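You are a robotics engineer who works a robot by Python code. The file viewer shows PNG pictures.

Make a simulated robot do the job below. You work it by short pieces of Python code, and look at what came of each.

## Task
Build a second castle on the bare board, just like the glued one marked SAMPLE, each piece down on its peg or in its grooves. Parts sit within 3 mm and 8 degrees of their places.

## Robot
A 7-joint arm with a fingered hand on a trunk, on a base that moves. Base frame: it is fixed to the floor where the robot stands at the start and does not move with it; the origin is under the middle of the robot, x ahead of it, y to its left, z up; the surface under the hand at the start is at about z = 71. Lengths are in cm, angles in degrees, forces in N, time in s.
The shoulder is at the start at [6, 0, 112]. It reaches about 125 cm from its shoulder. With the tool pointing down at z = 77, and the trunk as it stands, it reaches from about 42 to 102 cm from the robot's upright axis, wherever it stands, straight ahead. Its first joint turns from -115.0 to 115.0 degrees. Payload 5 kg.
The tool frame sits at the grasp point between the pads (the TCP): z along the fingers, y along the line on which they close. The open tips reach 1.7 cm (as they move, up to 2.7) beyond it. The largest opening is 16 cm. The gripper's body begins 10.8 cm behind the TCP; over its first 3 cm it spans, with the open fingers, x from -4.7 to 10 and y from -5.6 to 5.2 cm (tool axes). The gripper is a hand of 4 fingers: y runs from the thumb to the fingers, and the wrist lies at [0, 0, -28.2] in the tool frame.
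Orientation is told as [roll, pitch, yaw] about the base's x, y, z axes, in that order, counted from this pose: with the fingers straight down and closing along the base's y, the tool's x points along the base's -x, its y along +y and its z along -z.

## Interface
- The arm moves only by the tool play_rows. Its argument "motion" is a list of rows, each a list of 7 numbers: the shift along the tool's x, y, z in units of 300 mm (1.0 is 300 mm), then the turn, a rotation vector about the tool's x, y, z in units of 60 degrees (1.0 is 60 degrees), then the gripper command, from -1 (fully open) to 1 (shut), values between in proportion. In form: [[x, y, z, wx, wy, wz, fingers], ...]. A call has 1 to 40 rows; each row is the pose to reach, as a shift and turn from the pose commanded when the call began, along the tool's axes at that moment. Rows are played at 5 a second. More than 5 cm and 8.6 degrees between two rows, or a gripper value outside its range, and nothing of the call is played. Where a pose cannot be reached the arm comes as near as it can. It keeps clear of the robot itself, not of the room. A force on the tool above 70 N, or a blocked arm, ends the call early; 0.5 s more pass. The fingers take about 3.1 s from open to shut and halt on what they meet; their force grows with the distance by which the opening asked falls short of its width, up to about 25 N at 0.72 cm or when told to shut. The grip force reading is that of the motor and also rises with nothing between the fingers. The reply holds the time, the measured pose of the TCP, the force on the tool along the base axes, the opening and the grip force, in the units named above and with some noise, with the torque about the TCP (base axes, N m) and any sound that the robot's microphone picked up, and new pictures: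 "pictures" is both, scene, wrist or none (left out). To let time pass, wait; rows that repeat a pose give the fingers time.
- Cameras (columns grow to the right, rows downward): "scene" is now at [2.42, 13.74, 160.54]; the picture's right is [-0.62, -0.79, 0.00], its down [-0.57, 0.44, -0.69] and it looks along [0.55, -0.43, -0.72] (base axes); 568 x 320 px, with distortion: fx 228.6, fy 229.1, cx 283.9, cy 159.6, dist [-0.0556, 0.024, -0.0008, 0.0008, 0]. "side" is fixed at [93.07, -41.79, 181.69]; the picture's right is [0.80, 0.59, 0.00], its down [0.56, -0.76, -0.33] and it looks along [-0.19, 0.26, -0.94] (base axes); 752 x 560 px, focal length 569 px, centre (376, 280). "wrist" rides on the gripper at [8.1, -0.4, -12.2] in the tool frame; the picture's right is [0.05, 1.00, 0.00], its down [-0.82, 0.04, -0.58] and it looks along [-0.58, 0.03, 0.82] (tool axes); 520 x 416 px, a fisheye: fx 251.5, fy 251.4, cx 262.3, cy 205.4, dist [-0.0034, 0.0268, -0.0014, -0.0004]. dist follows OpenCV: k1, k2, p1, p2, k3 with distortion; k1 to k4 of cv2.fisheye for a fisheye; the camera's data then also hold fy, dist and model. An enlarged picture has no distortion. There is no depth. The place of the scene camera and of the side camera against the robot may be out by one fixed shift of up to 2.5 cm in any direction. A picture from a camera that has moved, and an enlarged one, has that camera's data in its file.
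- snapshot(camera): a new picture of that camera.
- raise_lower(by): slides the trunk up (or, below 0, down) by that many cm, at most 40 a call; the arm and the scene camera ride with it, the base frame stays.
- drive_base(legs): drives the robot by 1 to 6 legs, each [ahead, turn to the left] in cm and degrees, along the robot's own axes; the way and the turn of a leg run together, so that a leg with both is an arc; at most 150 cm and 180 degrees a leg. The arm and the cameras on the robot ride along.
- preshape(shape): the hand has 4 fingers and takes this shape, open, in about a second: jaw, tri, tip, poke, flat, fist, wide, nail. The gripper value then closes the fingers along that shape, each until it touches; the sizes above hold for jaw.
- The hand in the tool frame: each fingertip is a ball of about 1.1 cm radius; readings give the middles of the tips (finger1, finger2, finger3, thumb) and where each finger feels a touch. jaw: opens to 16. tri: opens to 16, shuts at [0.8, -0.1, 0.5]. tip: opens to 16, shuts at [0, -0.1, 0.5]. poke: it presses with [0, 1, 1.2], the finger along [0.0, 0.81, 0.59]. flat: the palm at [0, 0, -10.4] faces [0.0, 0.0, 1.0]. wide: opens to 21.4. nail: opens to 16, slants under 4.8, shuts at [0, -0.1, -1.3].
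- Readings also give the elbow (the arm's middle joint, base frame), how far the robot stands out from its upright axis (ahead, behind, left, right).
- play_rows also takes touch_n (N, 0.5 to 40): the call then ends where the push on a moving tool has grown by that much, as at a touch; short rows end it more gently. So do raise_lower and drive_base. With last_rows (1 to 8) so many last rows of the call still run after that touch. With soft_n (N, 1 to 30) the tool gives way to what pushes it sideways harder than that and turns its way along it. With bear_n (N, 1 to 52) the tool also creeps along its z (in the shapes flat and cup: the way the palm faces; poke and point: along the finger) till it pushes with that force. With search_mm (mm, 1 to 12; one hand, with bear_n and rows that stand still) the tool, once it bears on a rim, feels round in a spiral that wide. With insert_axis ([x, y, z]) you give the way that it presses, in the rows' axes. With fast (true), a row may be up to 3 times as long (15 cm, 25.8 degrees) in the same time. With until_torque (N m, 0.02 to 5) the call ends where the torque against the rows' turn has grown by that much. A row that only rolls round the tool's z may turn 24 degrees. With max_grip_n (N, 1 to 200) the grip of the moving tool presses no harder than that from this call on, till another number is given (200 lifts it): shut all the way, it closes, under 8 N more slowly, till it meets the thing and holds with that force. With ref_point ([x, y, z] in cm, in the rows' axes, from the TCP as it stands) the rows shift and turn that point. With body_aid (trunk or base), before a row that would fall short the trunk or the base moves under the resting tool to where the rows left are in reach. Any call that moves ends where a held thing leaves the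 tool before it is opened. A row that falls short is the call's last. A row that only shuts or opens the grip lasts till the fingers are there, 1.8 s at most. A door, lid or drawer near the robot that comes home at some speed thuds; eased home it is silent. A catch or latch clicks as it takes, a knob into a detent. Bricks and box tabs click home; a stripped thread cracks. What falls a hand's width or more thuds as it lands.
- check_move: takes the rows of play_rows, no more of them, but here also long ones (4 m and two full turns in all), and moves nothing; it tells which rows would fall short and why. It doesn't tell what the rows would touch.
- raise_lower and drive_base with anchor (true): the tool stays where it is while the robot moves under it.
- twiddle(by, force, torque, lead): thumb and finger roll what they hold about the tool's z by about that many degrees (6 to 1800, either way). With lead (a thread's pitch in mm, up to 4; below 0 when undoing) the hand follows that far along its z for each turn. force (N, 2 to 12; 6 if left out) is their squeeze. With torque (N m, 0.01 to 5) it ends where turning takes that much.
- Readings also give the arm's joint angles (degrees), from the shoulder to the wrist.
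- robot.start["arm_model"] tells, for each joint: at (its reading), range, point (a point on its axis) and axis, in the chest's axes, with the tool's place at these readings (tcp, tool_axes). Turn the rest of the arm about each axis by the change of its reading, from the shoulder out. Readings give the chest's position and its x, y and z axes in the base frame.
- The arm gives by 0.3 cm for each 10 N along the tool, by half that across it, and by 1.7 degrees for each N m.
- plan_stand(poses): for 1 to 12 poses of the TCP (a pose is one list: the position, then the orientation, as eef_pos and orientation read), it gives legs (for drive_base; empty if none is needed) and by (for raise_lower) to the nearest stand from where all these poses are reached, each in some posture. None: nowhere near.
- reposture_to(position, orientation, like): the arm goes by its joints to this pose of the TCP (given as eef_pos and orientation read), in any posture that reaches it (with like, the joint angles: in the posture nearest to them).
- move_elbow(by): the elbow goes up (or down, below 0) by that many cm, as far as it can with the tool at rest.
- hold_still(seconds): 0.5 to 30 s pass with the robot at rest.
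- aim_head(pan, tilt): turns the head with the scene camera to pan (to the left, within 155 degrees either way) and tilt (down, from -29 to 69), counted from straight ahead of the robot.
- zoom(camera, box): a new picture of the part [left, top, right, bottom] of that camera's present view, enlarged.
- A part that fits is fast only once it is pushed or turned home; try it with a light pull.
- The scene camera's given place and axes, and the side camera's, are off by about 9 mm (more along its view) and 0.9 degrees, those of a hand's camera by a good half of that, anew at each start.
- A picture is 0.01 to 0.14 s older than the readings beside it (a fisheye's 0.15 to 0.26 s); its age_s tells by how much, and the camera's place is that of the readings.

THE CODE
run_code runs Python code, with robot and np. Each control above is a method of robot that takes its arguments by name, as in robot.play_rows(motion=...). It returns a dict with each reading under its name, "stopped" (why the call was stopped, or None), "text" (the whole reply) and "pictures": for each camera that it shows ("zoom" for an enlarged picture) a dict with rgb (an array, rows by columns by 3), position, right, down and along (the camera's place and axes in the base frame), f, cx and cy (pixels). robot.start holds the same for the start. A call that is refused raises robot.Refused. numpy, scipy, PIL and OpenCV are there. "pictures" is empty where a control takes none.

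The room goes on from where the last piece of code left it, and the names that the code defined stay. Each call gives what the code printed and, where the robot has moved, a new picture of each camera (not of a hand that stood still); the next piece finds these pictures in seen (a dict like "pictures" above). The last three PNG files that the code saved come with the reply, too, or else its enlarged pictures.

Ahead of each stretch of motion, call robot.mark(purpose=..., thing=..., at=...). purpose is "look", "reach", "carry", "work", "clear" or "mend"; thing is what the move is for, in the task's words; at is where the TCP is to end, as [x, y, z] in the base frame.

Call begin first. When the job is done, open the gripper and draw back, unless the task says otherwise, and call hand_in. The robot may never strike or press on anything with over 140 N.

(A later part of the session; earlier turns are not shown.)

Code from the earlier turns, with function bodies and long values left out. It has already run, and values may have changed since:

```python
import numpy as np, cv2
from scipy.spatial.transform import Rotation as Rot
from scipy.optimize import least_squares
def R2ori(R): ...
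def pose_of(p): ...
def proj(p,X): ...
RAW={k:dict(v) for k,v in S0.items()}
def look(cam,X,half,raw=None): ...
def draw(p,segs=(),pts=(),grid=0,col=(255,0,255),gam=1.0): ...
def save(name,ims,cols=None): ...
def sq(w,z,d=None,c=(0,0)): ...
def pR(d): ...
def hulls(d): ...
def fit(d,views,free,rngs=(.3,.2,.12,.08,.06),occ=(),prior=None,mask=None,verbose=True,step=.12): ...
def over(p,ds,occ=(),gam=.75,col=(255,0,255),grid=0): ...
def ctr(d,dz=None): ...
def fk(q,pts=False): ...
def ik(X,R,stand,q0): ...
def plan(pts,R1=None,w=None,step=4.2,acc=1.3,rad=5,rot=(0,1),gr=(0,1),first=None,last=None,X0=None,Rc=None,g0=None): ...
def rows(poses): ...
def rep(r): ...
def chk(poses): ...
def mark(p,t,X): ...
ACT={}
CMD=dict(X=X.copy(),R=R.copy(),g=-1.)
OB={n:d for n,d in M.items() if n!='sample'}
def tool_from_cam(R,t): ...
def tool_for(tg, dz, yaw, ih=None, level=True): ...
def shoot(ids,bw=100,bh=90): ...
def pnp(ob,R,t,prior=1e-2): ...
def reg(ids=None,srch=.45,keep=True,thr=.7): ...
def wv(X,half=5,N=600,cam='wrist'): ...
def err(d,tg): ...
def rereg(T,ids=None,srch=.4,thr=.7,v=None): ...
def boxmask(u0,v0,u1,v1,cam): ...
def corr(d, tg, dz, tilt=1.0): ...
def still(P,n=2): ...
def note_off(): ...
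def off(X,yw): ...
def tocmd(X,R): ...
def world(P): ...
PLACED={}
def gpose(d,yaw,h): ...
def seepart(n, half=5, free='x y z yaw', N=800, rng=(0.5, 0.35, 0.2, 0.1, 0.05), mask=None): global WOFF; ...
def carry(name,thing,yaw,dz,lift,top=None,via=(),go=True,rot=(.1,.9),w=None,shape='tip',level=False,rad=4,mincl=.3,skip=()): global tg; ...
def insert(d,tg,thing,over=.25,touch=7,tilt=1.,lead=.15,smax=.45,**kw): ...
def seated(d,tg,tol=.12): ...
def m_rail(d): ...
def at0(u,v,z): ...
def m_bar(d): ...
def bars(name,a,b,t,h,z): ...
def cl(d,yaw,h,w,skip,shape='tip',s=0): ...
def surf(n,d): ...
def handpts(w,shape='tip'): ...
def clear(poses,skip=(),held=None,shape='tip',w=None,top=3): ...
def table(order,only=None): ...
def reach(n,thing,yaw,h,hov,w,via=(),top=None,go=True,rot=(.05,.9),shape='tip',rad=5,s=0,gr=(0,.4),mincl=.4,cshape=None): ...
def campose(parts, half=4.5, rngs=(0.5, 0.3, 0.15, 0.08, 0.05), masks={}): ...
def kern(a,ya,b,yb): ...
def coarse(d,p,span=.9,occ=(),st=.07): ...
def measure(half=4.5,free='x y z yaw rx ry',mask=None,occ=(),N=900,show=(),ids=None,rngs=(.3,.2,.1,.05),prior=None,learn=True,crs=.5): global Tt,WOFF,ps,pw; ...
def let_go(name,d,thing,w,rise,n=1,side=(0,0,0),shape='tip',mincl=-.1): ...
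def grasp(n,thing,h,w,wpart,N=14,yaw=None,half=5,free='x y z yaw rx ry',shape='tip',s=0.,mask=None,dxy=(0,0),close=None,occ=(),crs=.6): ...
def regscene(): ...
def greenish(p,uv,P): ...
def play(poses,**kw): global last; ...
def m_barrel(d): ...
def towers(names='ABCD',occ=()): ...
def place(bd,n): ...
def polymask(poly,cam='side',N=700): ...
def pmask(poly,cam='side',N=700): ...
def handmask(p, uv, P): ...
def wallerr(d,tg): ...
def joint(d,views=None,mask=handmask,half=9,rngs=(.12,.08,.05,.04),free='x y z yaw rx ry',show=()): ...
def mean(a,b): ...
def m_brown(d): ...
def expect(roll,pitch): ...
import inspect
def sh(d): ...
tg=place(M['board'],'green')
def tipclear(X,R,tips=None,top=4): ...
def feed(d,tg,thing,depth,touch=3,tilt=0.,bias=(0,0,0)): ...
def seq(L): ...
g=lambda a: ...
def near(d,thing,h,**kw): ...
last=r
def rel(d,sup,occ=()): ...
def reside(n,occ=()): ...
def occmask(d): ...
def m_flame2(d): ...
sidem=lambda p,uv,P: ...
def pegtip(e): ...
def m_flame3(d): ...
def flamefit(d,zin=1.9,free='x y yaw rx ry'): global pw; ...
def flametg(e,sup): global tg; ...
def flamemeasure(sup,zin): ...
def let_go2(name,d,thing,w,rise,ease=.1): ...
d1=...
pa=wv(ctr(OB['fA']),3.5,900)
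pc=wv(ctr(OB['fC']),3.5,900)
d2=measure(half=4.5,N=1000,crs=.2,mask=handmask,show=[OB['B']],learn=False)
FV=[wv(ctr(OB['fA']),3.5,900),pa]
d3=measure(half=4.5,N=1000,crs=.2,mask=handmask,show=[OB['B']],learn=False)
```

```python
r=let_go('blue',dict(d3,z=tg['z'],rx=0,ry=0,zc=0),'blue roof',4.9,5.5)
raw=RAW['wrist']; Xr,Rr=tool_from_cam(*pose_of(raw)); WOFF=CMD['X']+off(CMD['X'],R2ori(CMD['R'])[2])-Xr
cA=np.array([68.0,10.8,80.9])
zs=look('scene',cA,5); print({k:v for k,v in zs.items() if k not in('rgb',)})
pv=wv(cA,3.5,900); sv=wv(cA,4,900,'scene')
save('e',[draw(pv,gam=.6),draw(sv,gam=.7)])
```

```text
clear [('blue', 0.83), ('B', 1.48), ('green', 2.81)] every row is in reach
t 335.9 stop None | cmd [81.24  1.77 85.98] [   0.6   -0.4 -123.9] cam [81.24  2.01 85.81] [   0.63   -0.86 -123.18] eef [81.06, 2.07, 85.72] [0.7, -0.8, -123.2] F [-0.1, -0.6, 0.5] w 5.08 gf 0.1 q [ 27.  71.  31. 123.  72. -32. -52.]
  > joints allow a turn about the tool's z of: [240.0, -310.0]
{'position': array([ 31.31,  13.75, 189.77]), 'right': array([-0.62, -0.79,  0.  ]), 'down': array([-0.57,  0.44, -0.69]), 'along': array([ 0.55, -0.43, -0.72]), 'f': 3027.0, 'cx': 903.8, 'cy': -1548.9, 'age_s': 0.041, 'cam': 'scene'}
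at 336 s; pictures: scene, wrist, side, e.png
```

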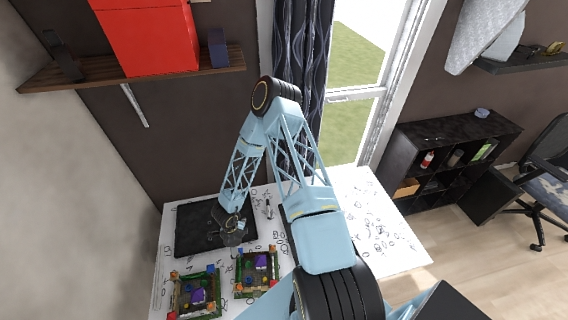

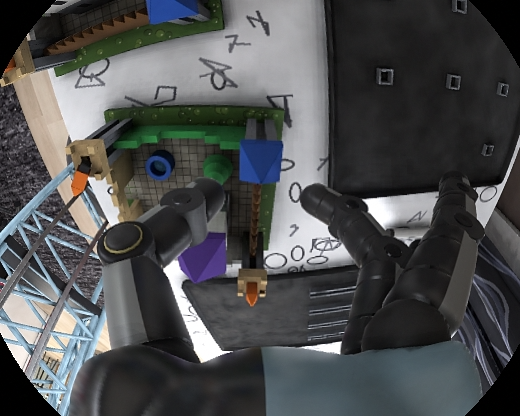

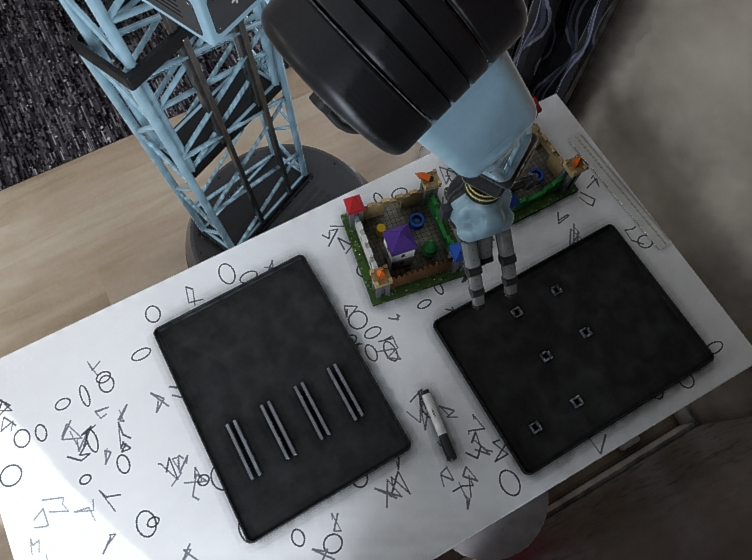

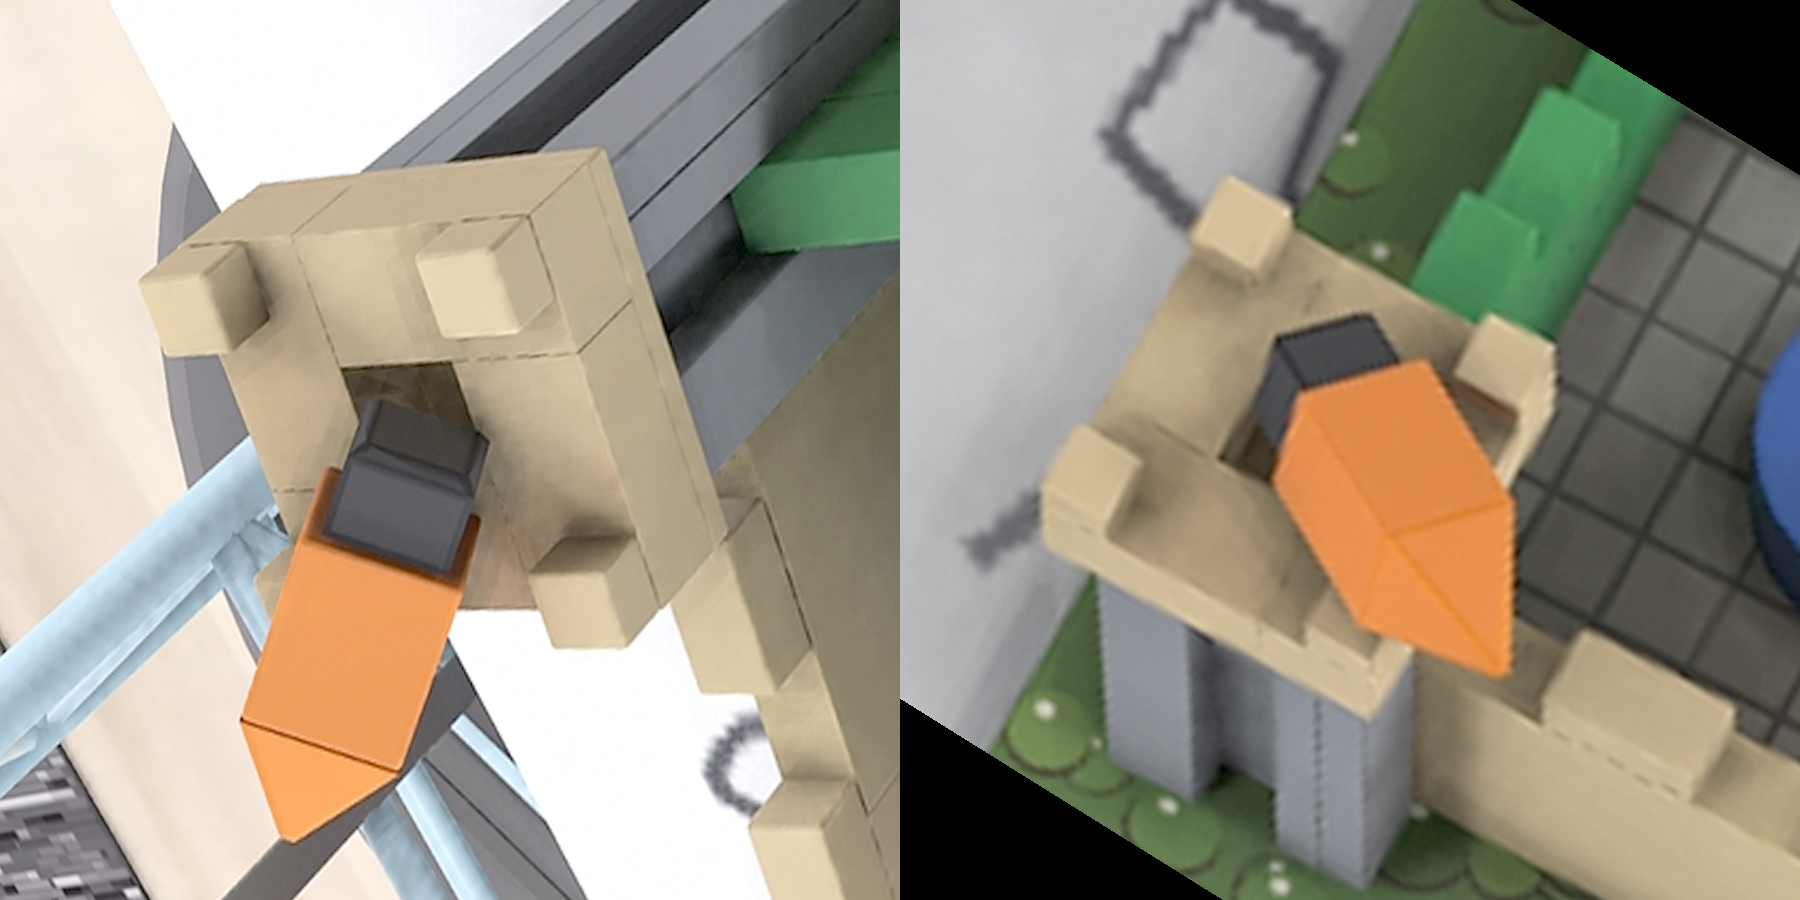

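```python
Tt=reg(None,keep=False,srch=.47); rereg(Tt,None,srch=.25)
V=campose({n:OB[n] for n in ['blue','batC','purple','tree']},half=4,rngs=(.15,.1,.06,.04),masks={n:handmask for n in ['blue','batC','purple','tree']})
pv=wv(cA,3.5,900); sdv=wv(cA,3.5,900,'side'); sv=wv(cA,3.5,900,'scene')
print(pR(dict(yaw=30,rx=40,ry=20)), Rot.from_rotvec(np.radians([40,20,0])).as_matrix()@Rot.from_euler('z',30,degrees=True).as_matrix(), Rot.from_euler('zxy',[30,40,20],degrees=True).as_matrix(),sep='\n')
save('e',[over(p,[OB['batA']],gam=.65) for p in (pv,sdv)]); save('f',[over(sv,[OB['batA']],gam=.65)])
```

```text
reg 10 tiles 13 of 13 marks, med 0.007 shift [ 0.68  0.11 -0.95 -0.04 -0.25 -0.03]
rereg 13 of 13 marks, med 0.008 shift [ 0.    0.   -0.   -0.01 -0.   -0.  ]
campose {'blue': 0.008, 'batC': 0.007, 'purple': 0.016, 'tree': 0.013} moved [-0.06 -0.04  0.05] [ 0.18 -0.21 -0.03]
[[ 0.92 -0.28  0.26]
 [ 0.38  0.66 -0.64]
 [ 0.01  0.69  0.72]]
[[ 0.87 -0.37  0.31]
 [ 0.48  0.61 -0.63]
 [ 0.04  0.7   0.71]]
[[ 0.92 -0.28  0.26]
 [ 0.38  0.66 -0.64]
 [ 0.01  0.69  0.72]]
at 336 s; pictures: e.png, f.png
```

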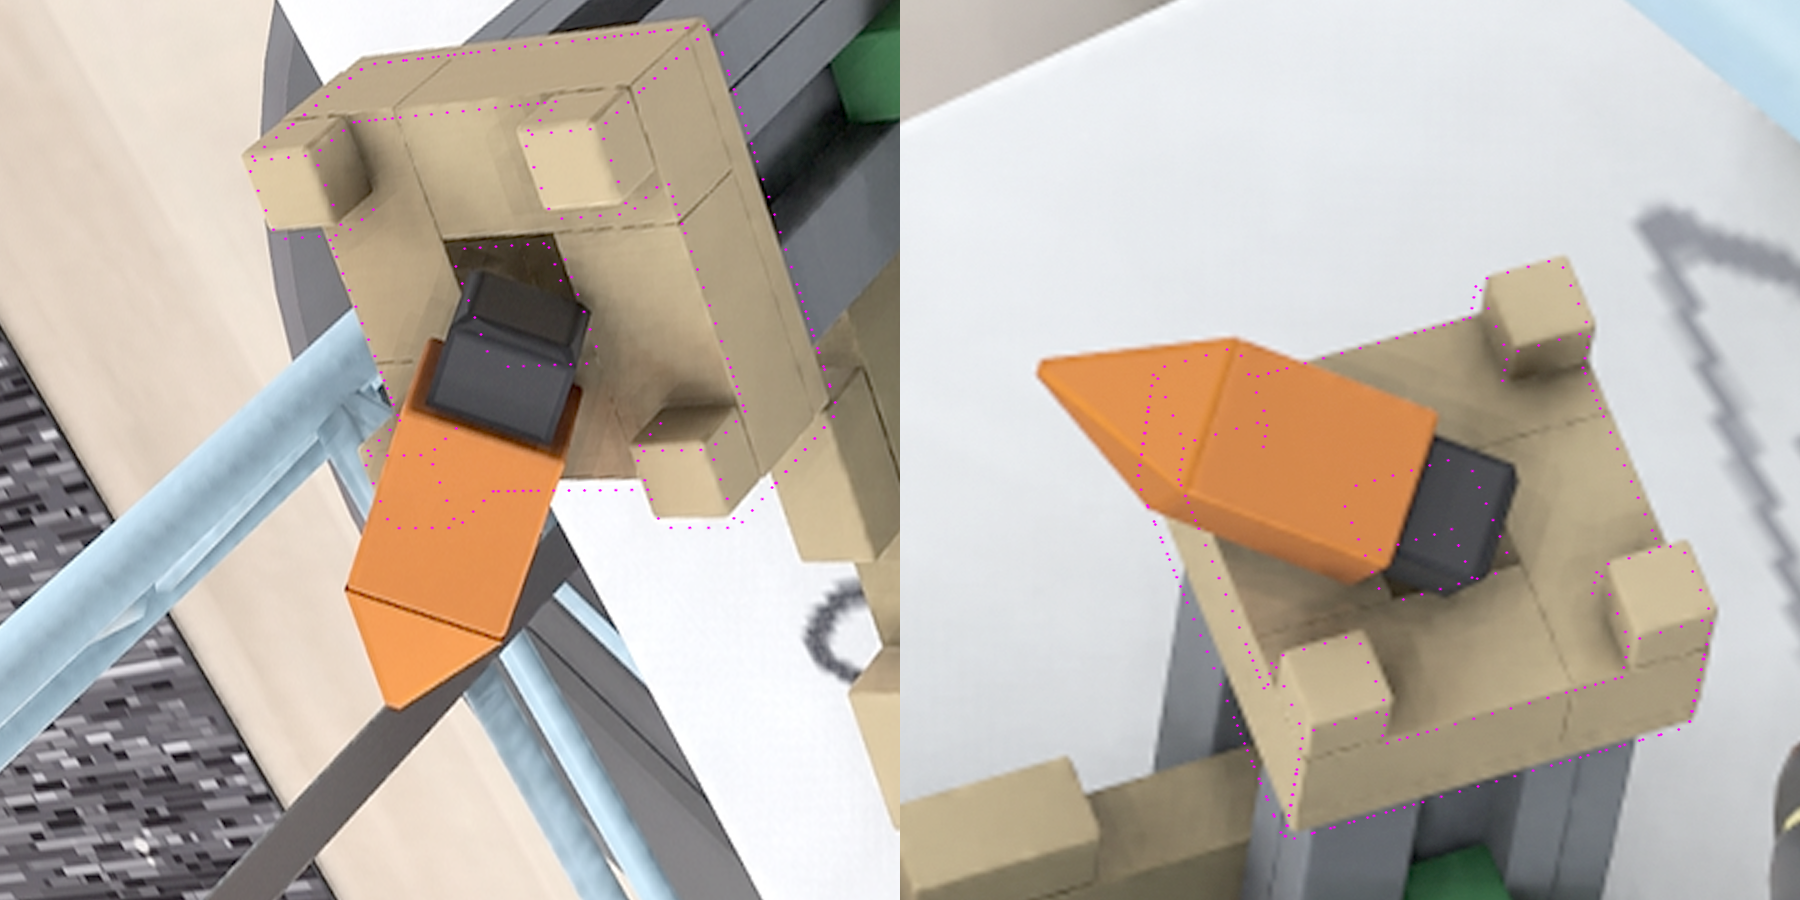

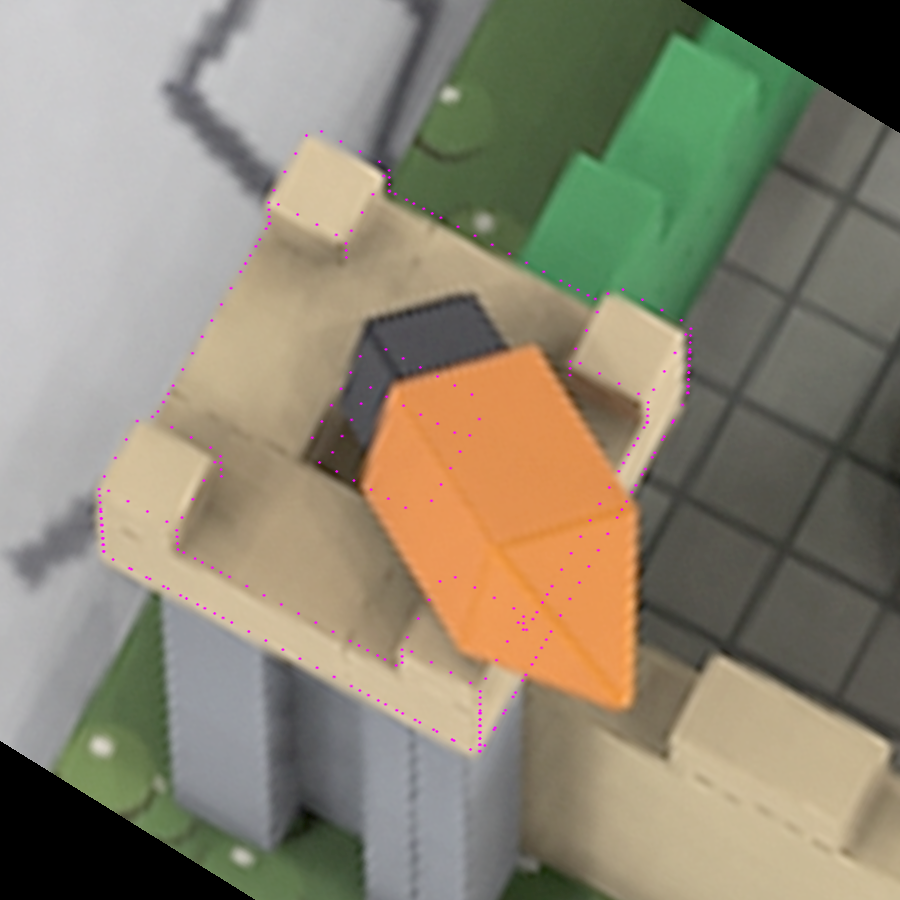

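```python
fl=dict(w=1.28,e=1.75,h=3.02,tw=.122,pw=1.0,pl=.69)
def fhulls(d): return [np.array(sq(d['w'],0)+sq(d['w'],d['e']),float), np.array(sq(d['w']-.01,d['e'])+sq(d['tw'],d['h']),float), np.array(sq(d['pw'],-d['pl'])+sq(d['pw'],0)+sq(d['pw']-.2,-d['pl']-.12),float)]
def lR(d): return Rot.from_rotvec(np.radians([d['a'],d['b'],d['c']])).as_matrix()
def m_lie(d): return [h@lR(d).T for h in fhulls(d)]
def shiftcam(p,d,occ=()):
    for it in range(2):
        e=fit(d,[p],'x y',rngs=(.15,.08,.05),step=.05,occ=occ,verbose=it==1); p['t']=p['t']+np.array([d['x']-e['x'],d['y']-e['y'],0])
K=np.array([[0,0,3.02],[.64,.64,1.75],[.64,-.64,1.75],[.64,.64,0],[.64,-.64,0]])
obs=[(pv,[(392,706),(347,590),(503,638),(411,405),(564,458)]),(sdv,[(140,368),(335,339),(287,490),(536,414),(484,568)]),(sv,[(626,704),(500,545),(632,505),(397,385),(535,347)])]
best=None
for sg in (1,-1):
  for k in range(8):
    f=lambda x: np.concatenate([(proj(p,x[:3]+(K*[1,sg,1])@Rot.from_rotvec(x[3:]).as_matrix().T)-np.array(u)).ravel() for p,u in obs])
    s=least_squares(f,np.r_[68.5,11,80.5,Rot.random(random_state=k).as_rotvec()])
    if best is None or s.cost<best.cost: best=s
x=best.x; print(best.cost,x)
rv=np.degrees(Rot.from_rotvec(x[3:]).as_rotvec())
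L=dict(fl,m_=m_lie,x=x[0],y=x[1],z=x[2],yaw=0,a=rv[0],b=rv[1],c=rv[2])
bA=fit(OB['batA'],[sdv],'x y yaw',rngs=(.12,.06,.04),step=.05,occ=[L]); 
for p in (pv,sv): shiftcam(p,bA,[L])
L=fit(L,[pv,sdv,sv],'x y z a b c',rngs=(.15,.1,.06,.04),step=.04,occ=[bA])
print(lR(L).round(3)); ax=lR(L)[:,2]; print('axis heading',np.degrees(np.arctan2(ax[1],ax[0])),'elevation',np.degrees(np.arcsin(ax[2])))
save('e',[cv2.resize(over(p,[L,bA],occ=[L,bA],gam=.65),(660,660),interpolation=cv2.INTER_AREA) for p in (pv,sdv,sv)])
```

```text
295.1883067869778 [68.42 10.83 80.51  0.49 -1.21  0.02]
x=68.61 y=11.25 yaw=-34.67 | side n672 med0.009
x=68.61 y=11.25 | wrist n772 med0.007
x=68.61 y=11.25 | scene n709 med0.007
x=68.46 y=10.83 z=80.57 a=27.67 b=-71.35 c=1.78 | wrist n411 med0.006 side n356 med0.007 scene n382 med0.005
[[ 0.33 -0.28 -0.9 ]
 [-0.24  0.9  -0.37]
 [ 0.91  0.34  0.23]]
axis heading -157.75570481834114 elevation 13.476012027879555
at 336 s; pictures: e.png
```

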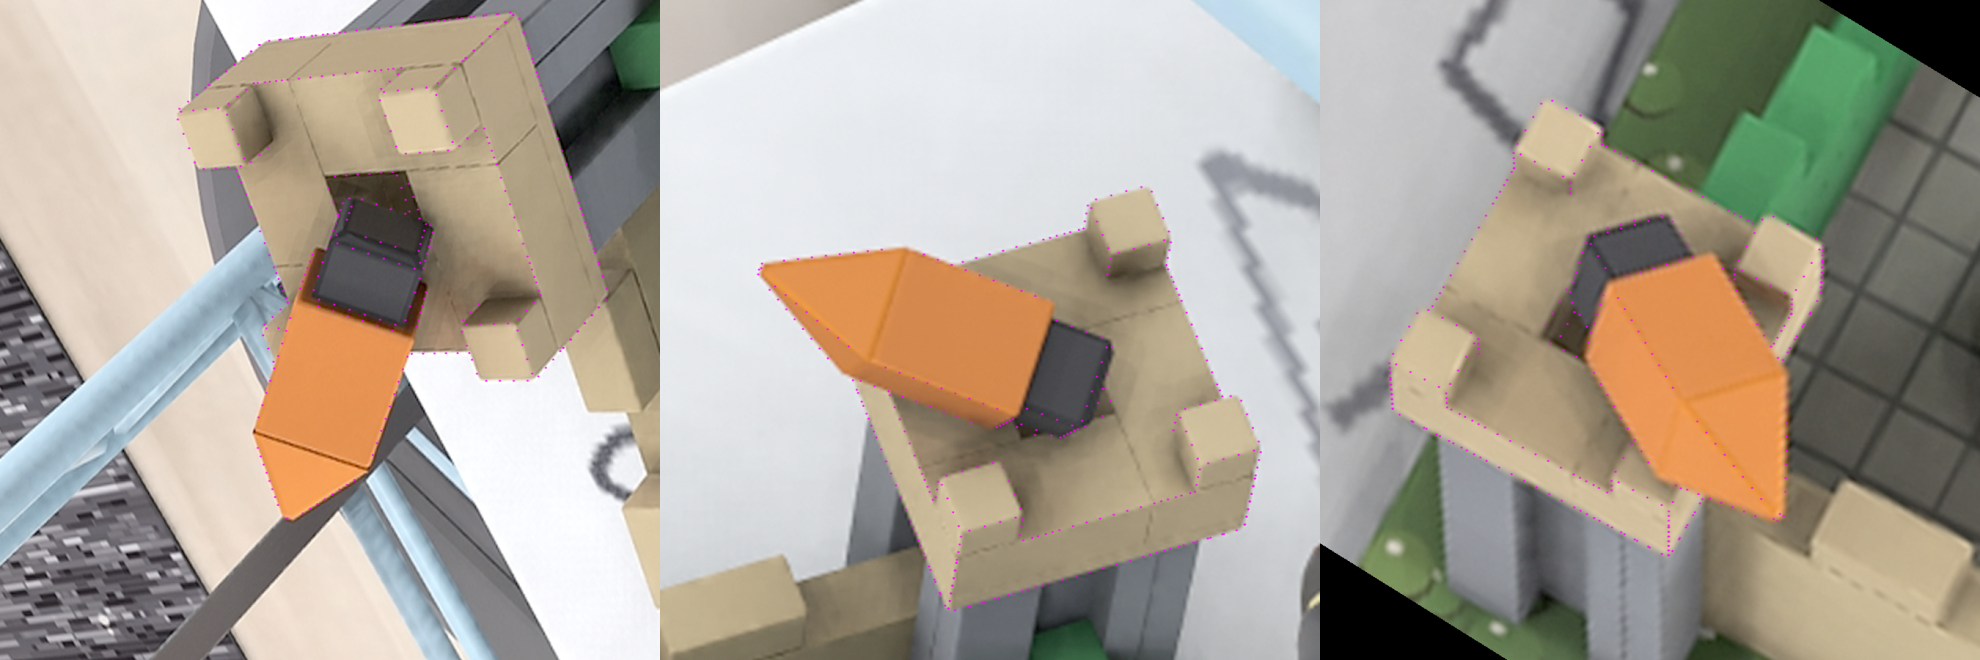

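```python
OB['batA']=PLACED['batA']=bA; OB['fA']=L
def pickpose(L,beta,s=1.55,t=.25,delta=3.0):
    Rl=lR(L); xh,yh,ax=Rl.T; C=np.array([L['x'],L['y'],L['z']])+s*ax+t*xh; b=np.radians(beta)
    z=-ax*np.cos(b)-xh*np.sin(b); R=np.c_[np.cross(yh,z),yh,z]@Rot.from_euler('x',-delta,degrees=True).as_matrix()
    return C-R@[0,-.04,.46],R
def placepose(L,G,R,k,dz):
    ih=(R.T@(np.array([L['x'],L['y'],L['z']])-G),R.T@lR(L)); Rp=Rot.from_euler('z',bA['yaw']+90*k,degrees=True).as_matrix(); Rt=Rp@ih[1].T
    return np.array([bA['x'],bA['y'],bA['z']+bA['e']+dz])-Rt@ih[0],Rt
print('lowest',np.vstack(hulls(L))[:,2].min(),'deck',bA['z']+bA['e'])
for beta in (25,35,45,55):
    G,R=pickpose(L,beta); print('beta',beta,'pick',G.round(2),R2ori(R).round(0),clear([(G,R,0)],skip=['fA'],w=1.15,top=3),clear([(G-R[:,2]*k,R,0) for k in (4,0)],w=2.4,top=3))
    for k in range(4):
        X,Rt=placepose(L,G,R,k,0); print('     place',k,R2ori(Rt).round(0),clear([(X,Rt,0),(X+[0,0,3],Rt,0)],skip=['fA'],w=1.15,top=3),clear([(X,Rt,0)],skip=['fA'],w=2.4,top=1))
```

```text
lowest 79.76906119224726 deck 79.76980074126708
beta 25 pick [66.83 10.01 81.44] [ 32. -47.  -5.] [('batA', -0.1), ('A', 1.19), ('tan', 2.43)] [('batA', 0.18), ('fA', 0.5), ('A', 1.21)]
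     place 0 [  3.  25. -35.] [('batA', 0.1), ('A', 1.58), ('S_blue', 2.78)] [('batA', 0.24)]
     place 1 [ 3. 25. 55.] [('batA', 0.1), ('A', 1.58), ('S_batC', 3.51)] [('batA', 0.24)]
     place 2 [  3.  25. 145.] [('batA', 0.1), ('A', 1.59), ('red', 3.19)] [('batA', 0.24)]
     place 3 [   3.   25. -125.] [('batA', 0.1), ('A', 1.59), ('tree', 2.24)] [('batA', 0.24)]
beta 35 pick [66.89 10.01 81.49] [ 28. -38.   1.] [('batA', -0.09), ('A', 1.19), ('tan', 2.42)] [('batA', 0.19), ('fA', 0.5), ('A', 1.21)]
     place 0 [  3.  35. -35.] [('batA', 0.11), ('A', 1.59), ('S_blue', 2.33)] [('batA', 0.25)]
     place 1 [ 3. 35. 55.] [('batA', 0.12), ('A', 1.59), ('S_batC', 2.87)] [('batA', 0.25)]
     place 2 [  3.  35. 145.] [('batA', 0.12), ('A', 1.6), ('red', 2.88)] [('batA', 0.25)]
     place 3 [   3.   35. -125.] [('batA', 0.11), ('A', 1.6), ('tree', 1.79)] [('batA', 0.25)]
beta 45 pick [66.96 10.01 81.54] [ 25. -29.   6.] [('batA', -0.09), ('A', 1.18), ('tan', 2.41)] [('batA', 0.2), ('fA', 0.49), ('A', 1.21)]
     place 0 [  3.  45. -35.] [('batA', 0.13), ('A', 1.6), ('S_blue', 1.76)] [('batA', 0.25)]
     place 1 [ 3. 45. 55.] [('batA', 0.13), ('A', 1.6), ('S_fC', 1.7)] [('batA', 0.25)]
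     place 2 [  3.  45. 145.] [('batA', 0.13), ('A', 1.61), ('red', 2.56)] [('batA', 0.25)]
     place 3 [   3.   45. -125.] [('batA', 0.13), ('purple', 1.32), ('tree', 1.44)] [('batA', 0.25)]
beta 55 pick [67.03 10.02 81.57] [ 24. -19.  10.] [('batA', -0.08), ('A', 1.18), ('tan', 2.4)] [('batA', 0.21), ('fA', 0.48), ('A', 1.21)]
     place 0 [  3.  55. -35.] [('batA', 0.14), ('S_blue', 1.24), ('S_brown', 1.56)] [('batA', 0.25)]
     place 1 [ 3. 55. 55.] [('batA', 0.14), ('S_fC', 0.48), ('S_batC', 1.13)] [('batA', 0.25)]
     place 2 [  3.  55. 145.] [('batA', 0.14), ('A', 1.61), ('red', 2.26)] [('batA', 0.25)]
     place 3 [   3.   55. -125.] [('batA', 0.14), ('purple', 0.34), ('tree', 1.24)] [('batA', 0.25)]
at 336 s; pictures: none, as the robot has not moved
```

```python
def slerp(Ra,Rb,s): return Ra@Rot.from_rotvec(s*Rot.from_matrix(Ra.T@Rb).as_rotvec()).as_matrix()
O=np.array([.65,.25,-.95])
for beta in (30,35,42):
    G,R=pickpose(L,beta,1.6,.3); H=G-R[:,2]*4.2
    P=plan([CMD['X']+[-2,1.5,3.0],H-O-R[:,2]*3+[3,0,2.5],H-O],R,w=2.6,rot=(.08,.92),gr=(.3,.8),rad=4)
    print('beta',beta,len(P),chk(P),clear([(X+O,R_,g) for X,R_,g in P],top=4))
    for k in (1,0):
        X,Rt=placepose(L,G,R,k,0)
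        Q=P[2::3]+[P[-1],(G-O,R,0),(G-O+[0,0,4],R,0)]+[((G+[0,0,4])*(1-s)+(X+[0,0,4])*s-O,slerp(R,Rt,s),0) for s in np.linspace(.2,1,5)]+[(X-O,Rt,0),(X-O+[0,0,5],Rt,0)]
        print('   k',k,len(Q),robot.check_move(motion=rows(Q))['text'].split('fingertips')[0].strip())
```

```text
beta 30 22 would fall short: row 12, 13, 14, 15, 16, 17, 18, 19 (row 12: joint 4 at its end (1 is at the shoulder); short by 0.4 cm and 3.0 degrees; another posture of the arm reaches the last pose; with body_aid the robot looks for a place from which the rows are in reach) [('blue', 2.67), ('fA', 2.7), ('red', 3.9), ('tray', 11.01)]
   k 1 17 would fall short: row 4, 5, 6 (row 4: joint 4 at its end (1 is at the shoulder); short by 0.4 cm and 3.0 degrees; another posture of the arm reaches the last pose; with body_aid the robot looks for a place from which the rows are in reach)
   k 0 17 would fall short: row 4, 5, 6 (row 4: joint 4 at its end (1 is at the shoulder); short by 0.4 cm and 3.0 degrees; another posture of the arm reaches the last pose; with body_aid the robot looks for a place from which the rows are in reach)
beta 35 22 would fall short: row 12, 13, 14, 15, 16, 17, 18, 19, 20 (row 12: joint 4 at its end (1 is at the shoulder); short by 0.3 cm and 2.0 degrees; another posture of the arm reaches the last pose; with body_aid the robot looks for a place from which the rows are in reach) [('blue', 2.67), ('fA', 2.8), ('tray', 11.24)]
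   k 1 17 would fall short: row 5, 6, 7 (row 5: joint 4 at its end (1 is at the shoulder); short by 2.6 cm and 23.0 degrees; another posture of the arm reaches the last pose; with body_aid the robot looks for a place from which the rows are in reach)
   k 0 17 would fall short: row 5, 6, 7 (row 5: joint 4 at its end (1 is at the shoulder); short by 2.6 cm and 23.0 degrees; another posture of the arm reaches the last pose; with body_aid the robot looks for a place from which the rows are in reach)
beta 42 22 would fall short: row 13, 14, 15, 16, 17, 18, 19 (row 13: joint 4 at its end (1 is at the shoulder); short by 0.5 cm and 4.0 degrees; another posture of the arm reaches the last pose; with body_aid the robot looks for a place from which the rows are in reach) [('blue', 2.67), ('fA', 2.9), ('batA', 4.06), ('tray', 11.52)]
   k 1 17 would fall short: row 5, 6, 7 (row 5: joint 4 at its end (1 is at the shoulder); short by 2.0 cm and 19.0 degrees; another posture of the arm reaches the last pose; with body_aid the robot looks for a place from which the rows are in reach)
   k 0 17 would fall short: row 5, 6, 7 (row 5: joint 4 at its end (1 is at the shoulder); short by 2.0 cm and 19.0 degrees; another posture of the arm reaches the last pose; with body_aid the robot looks for a place from which the rows are in reach)
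at 336 s; pictures: scene, wrist, side
```

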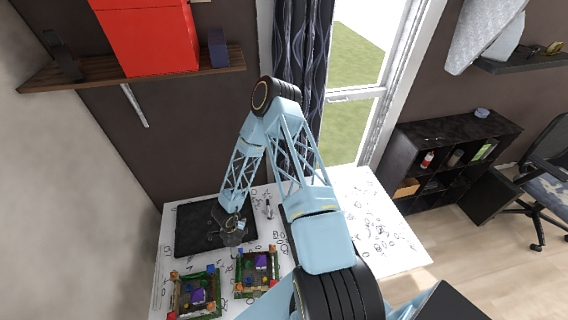

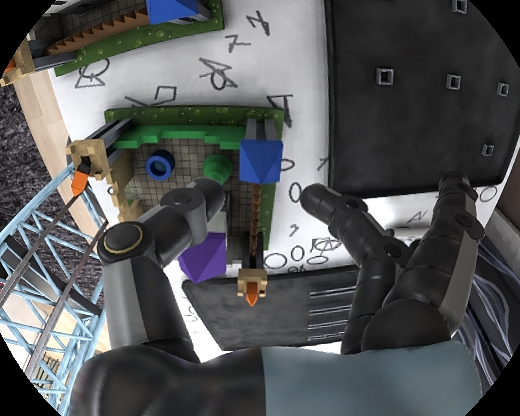

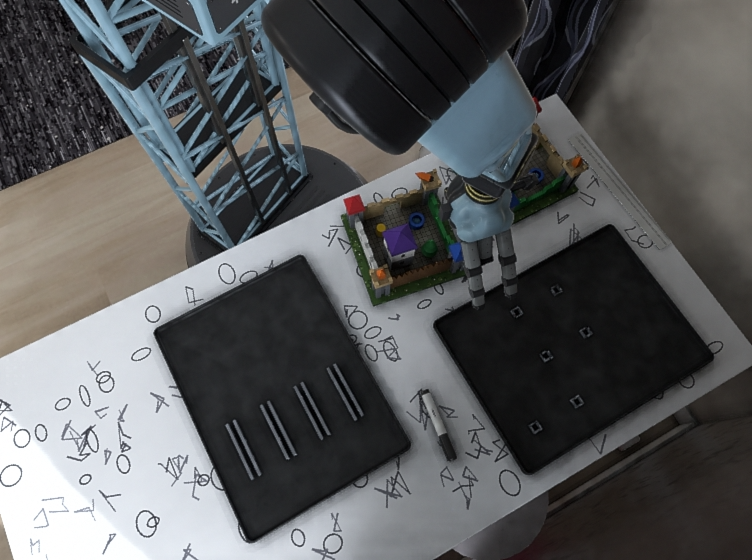

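```python
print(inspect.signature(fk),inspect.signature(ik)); print(last['trunk travel left (down, up)'],last['chest position'])
for D in (6,10,14):
  for beta in (35,42):
    G,R=pickpose(L,beta,1.6,.3); H=G-R[:,2]*4.2; Od=O+[0,0,D]
    P=plan([H-Od-R[:,2]*3+[2,0,2.5],H-Od],R,w=2.6,rot=(.0,.9),gr=(.3,.8),rad=4)
    print('D',D,'beta',beta,len(P),chk(P)[:150],clear([(X+Od,R_,g) for X,R_,g in P],top=4))
    for k in (1,0):
        X,Rt=placepose(L,G,R,k,0)
        Q=P[2::3]+[P[-1],(G-Od,R,0),(G-Od+[0,0,4],R,0)]+[((G+[0,0,4])*(1-s)+(X+[0,0,4])*s-Od,slerp(R,Rt,s),0) for s in np.linspace(.2,1,5)]+[(X-Od,Rt,0),(X-Od+[0,0,5],Rt,0)]
        print('   k',k,len(Q),robot.check_move(motion=rows(Q))['text'].split('fingertips')[0].strip()[:150])
```

```text
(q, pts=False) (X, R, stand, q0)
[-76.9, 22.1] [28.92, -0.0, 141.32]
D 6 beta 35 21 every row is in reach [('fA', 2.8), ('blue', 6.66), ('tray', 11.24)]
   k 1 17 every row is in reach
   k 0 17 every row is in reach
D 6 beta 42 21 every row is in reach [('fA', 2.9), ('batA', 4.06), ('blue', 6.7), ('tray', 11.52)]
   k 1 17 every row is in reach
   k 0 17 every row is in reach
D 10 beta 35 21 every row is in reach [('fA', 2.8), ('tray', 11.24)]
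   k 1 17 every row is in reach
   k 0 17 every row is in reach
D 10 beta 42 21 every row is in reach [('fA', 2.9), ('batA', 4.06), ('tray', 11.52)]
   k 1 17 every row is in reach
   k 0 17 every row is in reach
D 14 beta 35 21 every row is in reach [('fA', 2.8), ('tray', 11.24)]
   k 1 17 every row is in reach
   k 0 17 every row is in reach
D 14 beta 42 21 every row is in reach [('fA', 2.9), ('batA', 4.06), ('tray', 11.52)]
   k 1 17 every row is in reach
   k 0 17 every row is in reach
at 336 s; pictures: scene, wrist, side
```

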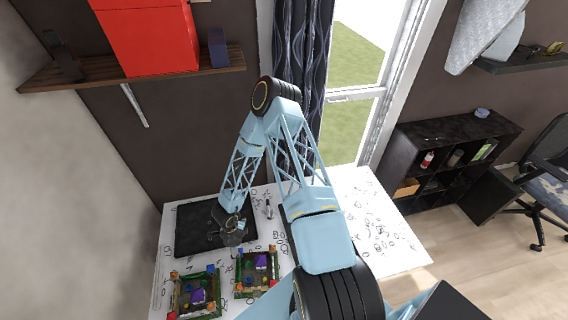

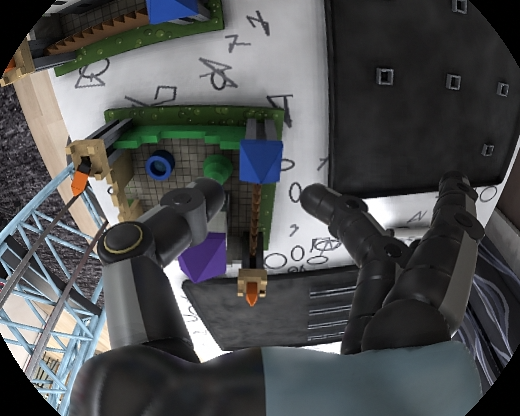

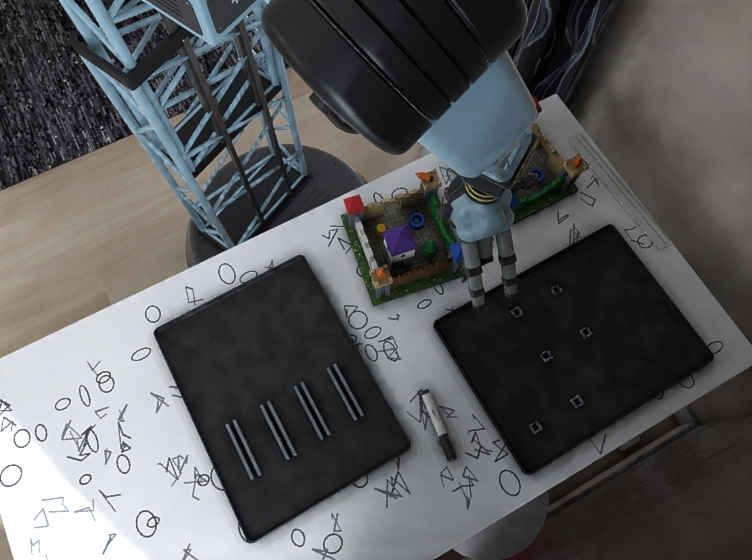

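```python
BETA=38; G,R=pickpose(L,BETA,1.6,.3); H=G-R[:,2]*4.2
mark('mend','flame',G)
r=robot.raise_lower(by=9); last=r; CMD['X']=CMD['X']+[0,0,9]; rep(r)
P=still(plan([H-O-R[:,2]*3.5+[2,0,2.5],H-O],R,w=2.6,rot=(.0,.88),gr=(.3,.8),rad=4),3)
k=chk(P); c=clear([(X+O,R_,g) for X,R_,g in P],top=4); print(len(P),k,c)
if k.startswith('every') and c[0][1]>2:
    r=play(P); print(r['elbow'],r['chest position'])
```

```text
t 337.5 stop None | cmd [81.24  1.77 94.98] [   0.6   -0.4 -123.9] cam [81.21  2.16 94.75] [   0.63   -0.91 -123.21] eef [81.14, 2.06, 94.63] [0.7, -0.9, -123.2] F [0.1, 0.5, 1.0] w 5.08 gf 0.1 q [ 27.  71.  31. 123.  72. -32. -52.]
24 every row is in reach [('fA', 2.85), ('tray', 11.36)]
t 342.7 stop None | cmd [64.18  7.7  85.57] [ 27.2 -35.2   2.9] cam [63.99  7.67 85.3 ] [ 26.69 -34.88   3.85] eef [63.8, 7.65, 85.26] [26.8, -34.9, 3.8] F [-0.5, 0.6, -0.6] w 2.5 gf 0.2 q [  5.  99.  -6. 132. -36. -85. -90.]
  > mean force: [-0.01, -0.18, -0.12]
  > joints allow a turn about the tool's z of: [200.0, -100.0]
[83.23, -5.01, 138.58] [28.82, -0.03, 150.47]
at 343 s; pictures: scene, wrist, side
```

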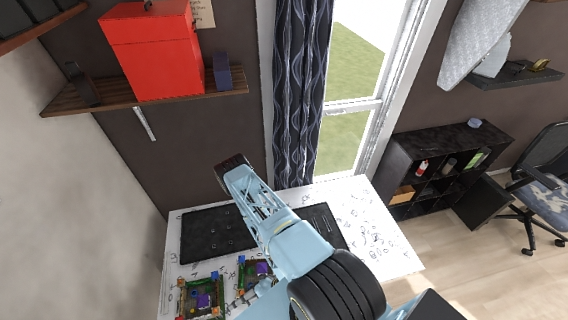

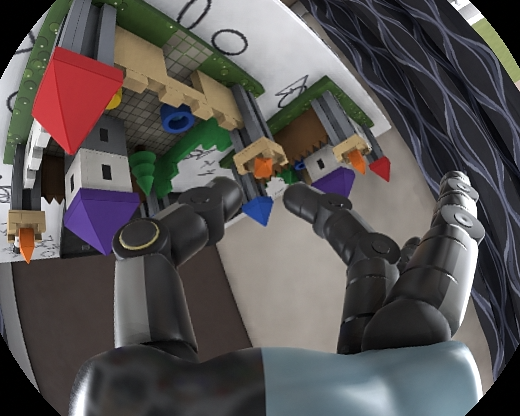

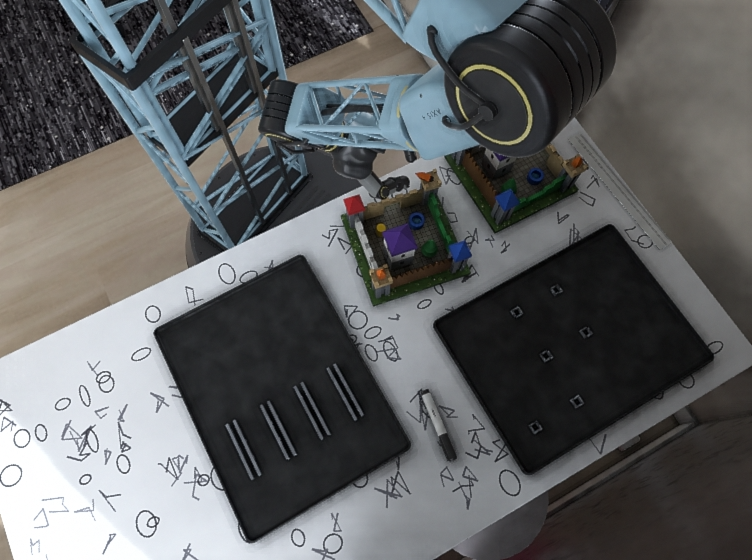

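```python
ims=[]
for n,oc in [('red',()),('purple',()),('blue',()),('batC',('fC',)),('fC',())]: reside(n,oc)
sdv=wv(cA,3.5,900,'side'); Ls=fit(L,[sdv],'x y',rngs=(.1,.05,.04),step=.04,occ=[bA]); bs=fit(bA,[sdv],'x y',rngs=(.1,.05,.04),step=.04,occ=[L]); print(sh(L))
def wreg(parts,guess=(.75,.05,-.65),rngs=(.45,.3,.15,.08,.05,.04)):
    raw=RAW['wrist']; raw.pop('R',None); raw.pop('t',None); R_,t_=pose_of(raw); Xr,_=tool_from_cam(R_,t_)
    X0=(np.array(last['eef_pos'])+ACT['X'])/2+guess; raw['R'],raw['t']=R_,t_+X0-Xr
    V=campose({n:OB[n] for n in parts},half=4.2,rngs=rngs,masks={n:(occmask([OB['fA']]) if n=='batA' and 'fA' in OB else handmask) for n in parts})
    Xa,Ra=tool_from_cam(*pose_of(raw)); print('tool',Xa.round(2),R2ori(Ra).round(2),'offset',(Xa-CMD['X']).round(2)); return V
V=wreg(['red','purple','batA','batC','fA'])
save('e',[cv2.resize(over(V[n],[OB[n]],gam=.7),(480,480),interpolation=cv2.INTER_AREA) for n in ['red','purple','batC','batA']])
pv=wv(cA,3.2,900); save('f',[over(pv,[L,bA],occ=[L,bA],gam=.7),over(sdv,[L,bA],occ=[L,bA],gam=.7)])
```

```text
red x=59.66 y=-2.10 yaw=-33.50 | side n570 med0.009
base off by [0.02 0.04 0.  ] yaw 0.52 tilt 0.00 0.00
purple x=71.52 y=-3.21 yaw=-33.97 | side n869 med0.008
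base off by [-0.02  0.07  0.  ] yaw -0.14 tilt 0.00 0.00
blue x=81.93 y=2.19 yaw=-33.30 | side n613 med0.006
base off by [-0.03  0.01  0.  ] yaw 0.02 tilt 0.00 0.00
batC x=72.93 y=-11.12 yaw=-34.31 | side n691 med0.005
base off by [-0.03  0.04  0.  ] yaw 0.01 tilt 0.00 0.00
fC x=72.95 y=-11.09 yaw=-34.22 | side n288 med0.004
base off by [0.02 0.03 0.  ] yaw 0.09 tilt 0.00 0.00
x=68.46 y=10.83 | side n355 med0.008
x=68.60 y=11.25 | side n843 med0.009
{'w': 1.28, 'e': 1.75, 'h': 3.02, 'tw': 0.122, 'pw': 1.0, 'pl': 0.69, 'm_': 'm_lie', 'x': 68.46, 'y': 10.825, 'z': 80.568, 'yaw': 0, 'a': 27.668, 'b': -71.351, 'c': 1.777}
campose {'red': 0.008, 'purple': 0.011, 'batA': 0.007, 'batC': 0.005, 'fA': 0.011} moved [0.02 0.06 0.06] [-0.03  0.26 -0.09]
tool [64.66  7.75 84.62] [ 26.68 -34.61   3.77] offset [ 0.48  0.05 -0.94]
at 343 s; pictures: e.png, f.png
```

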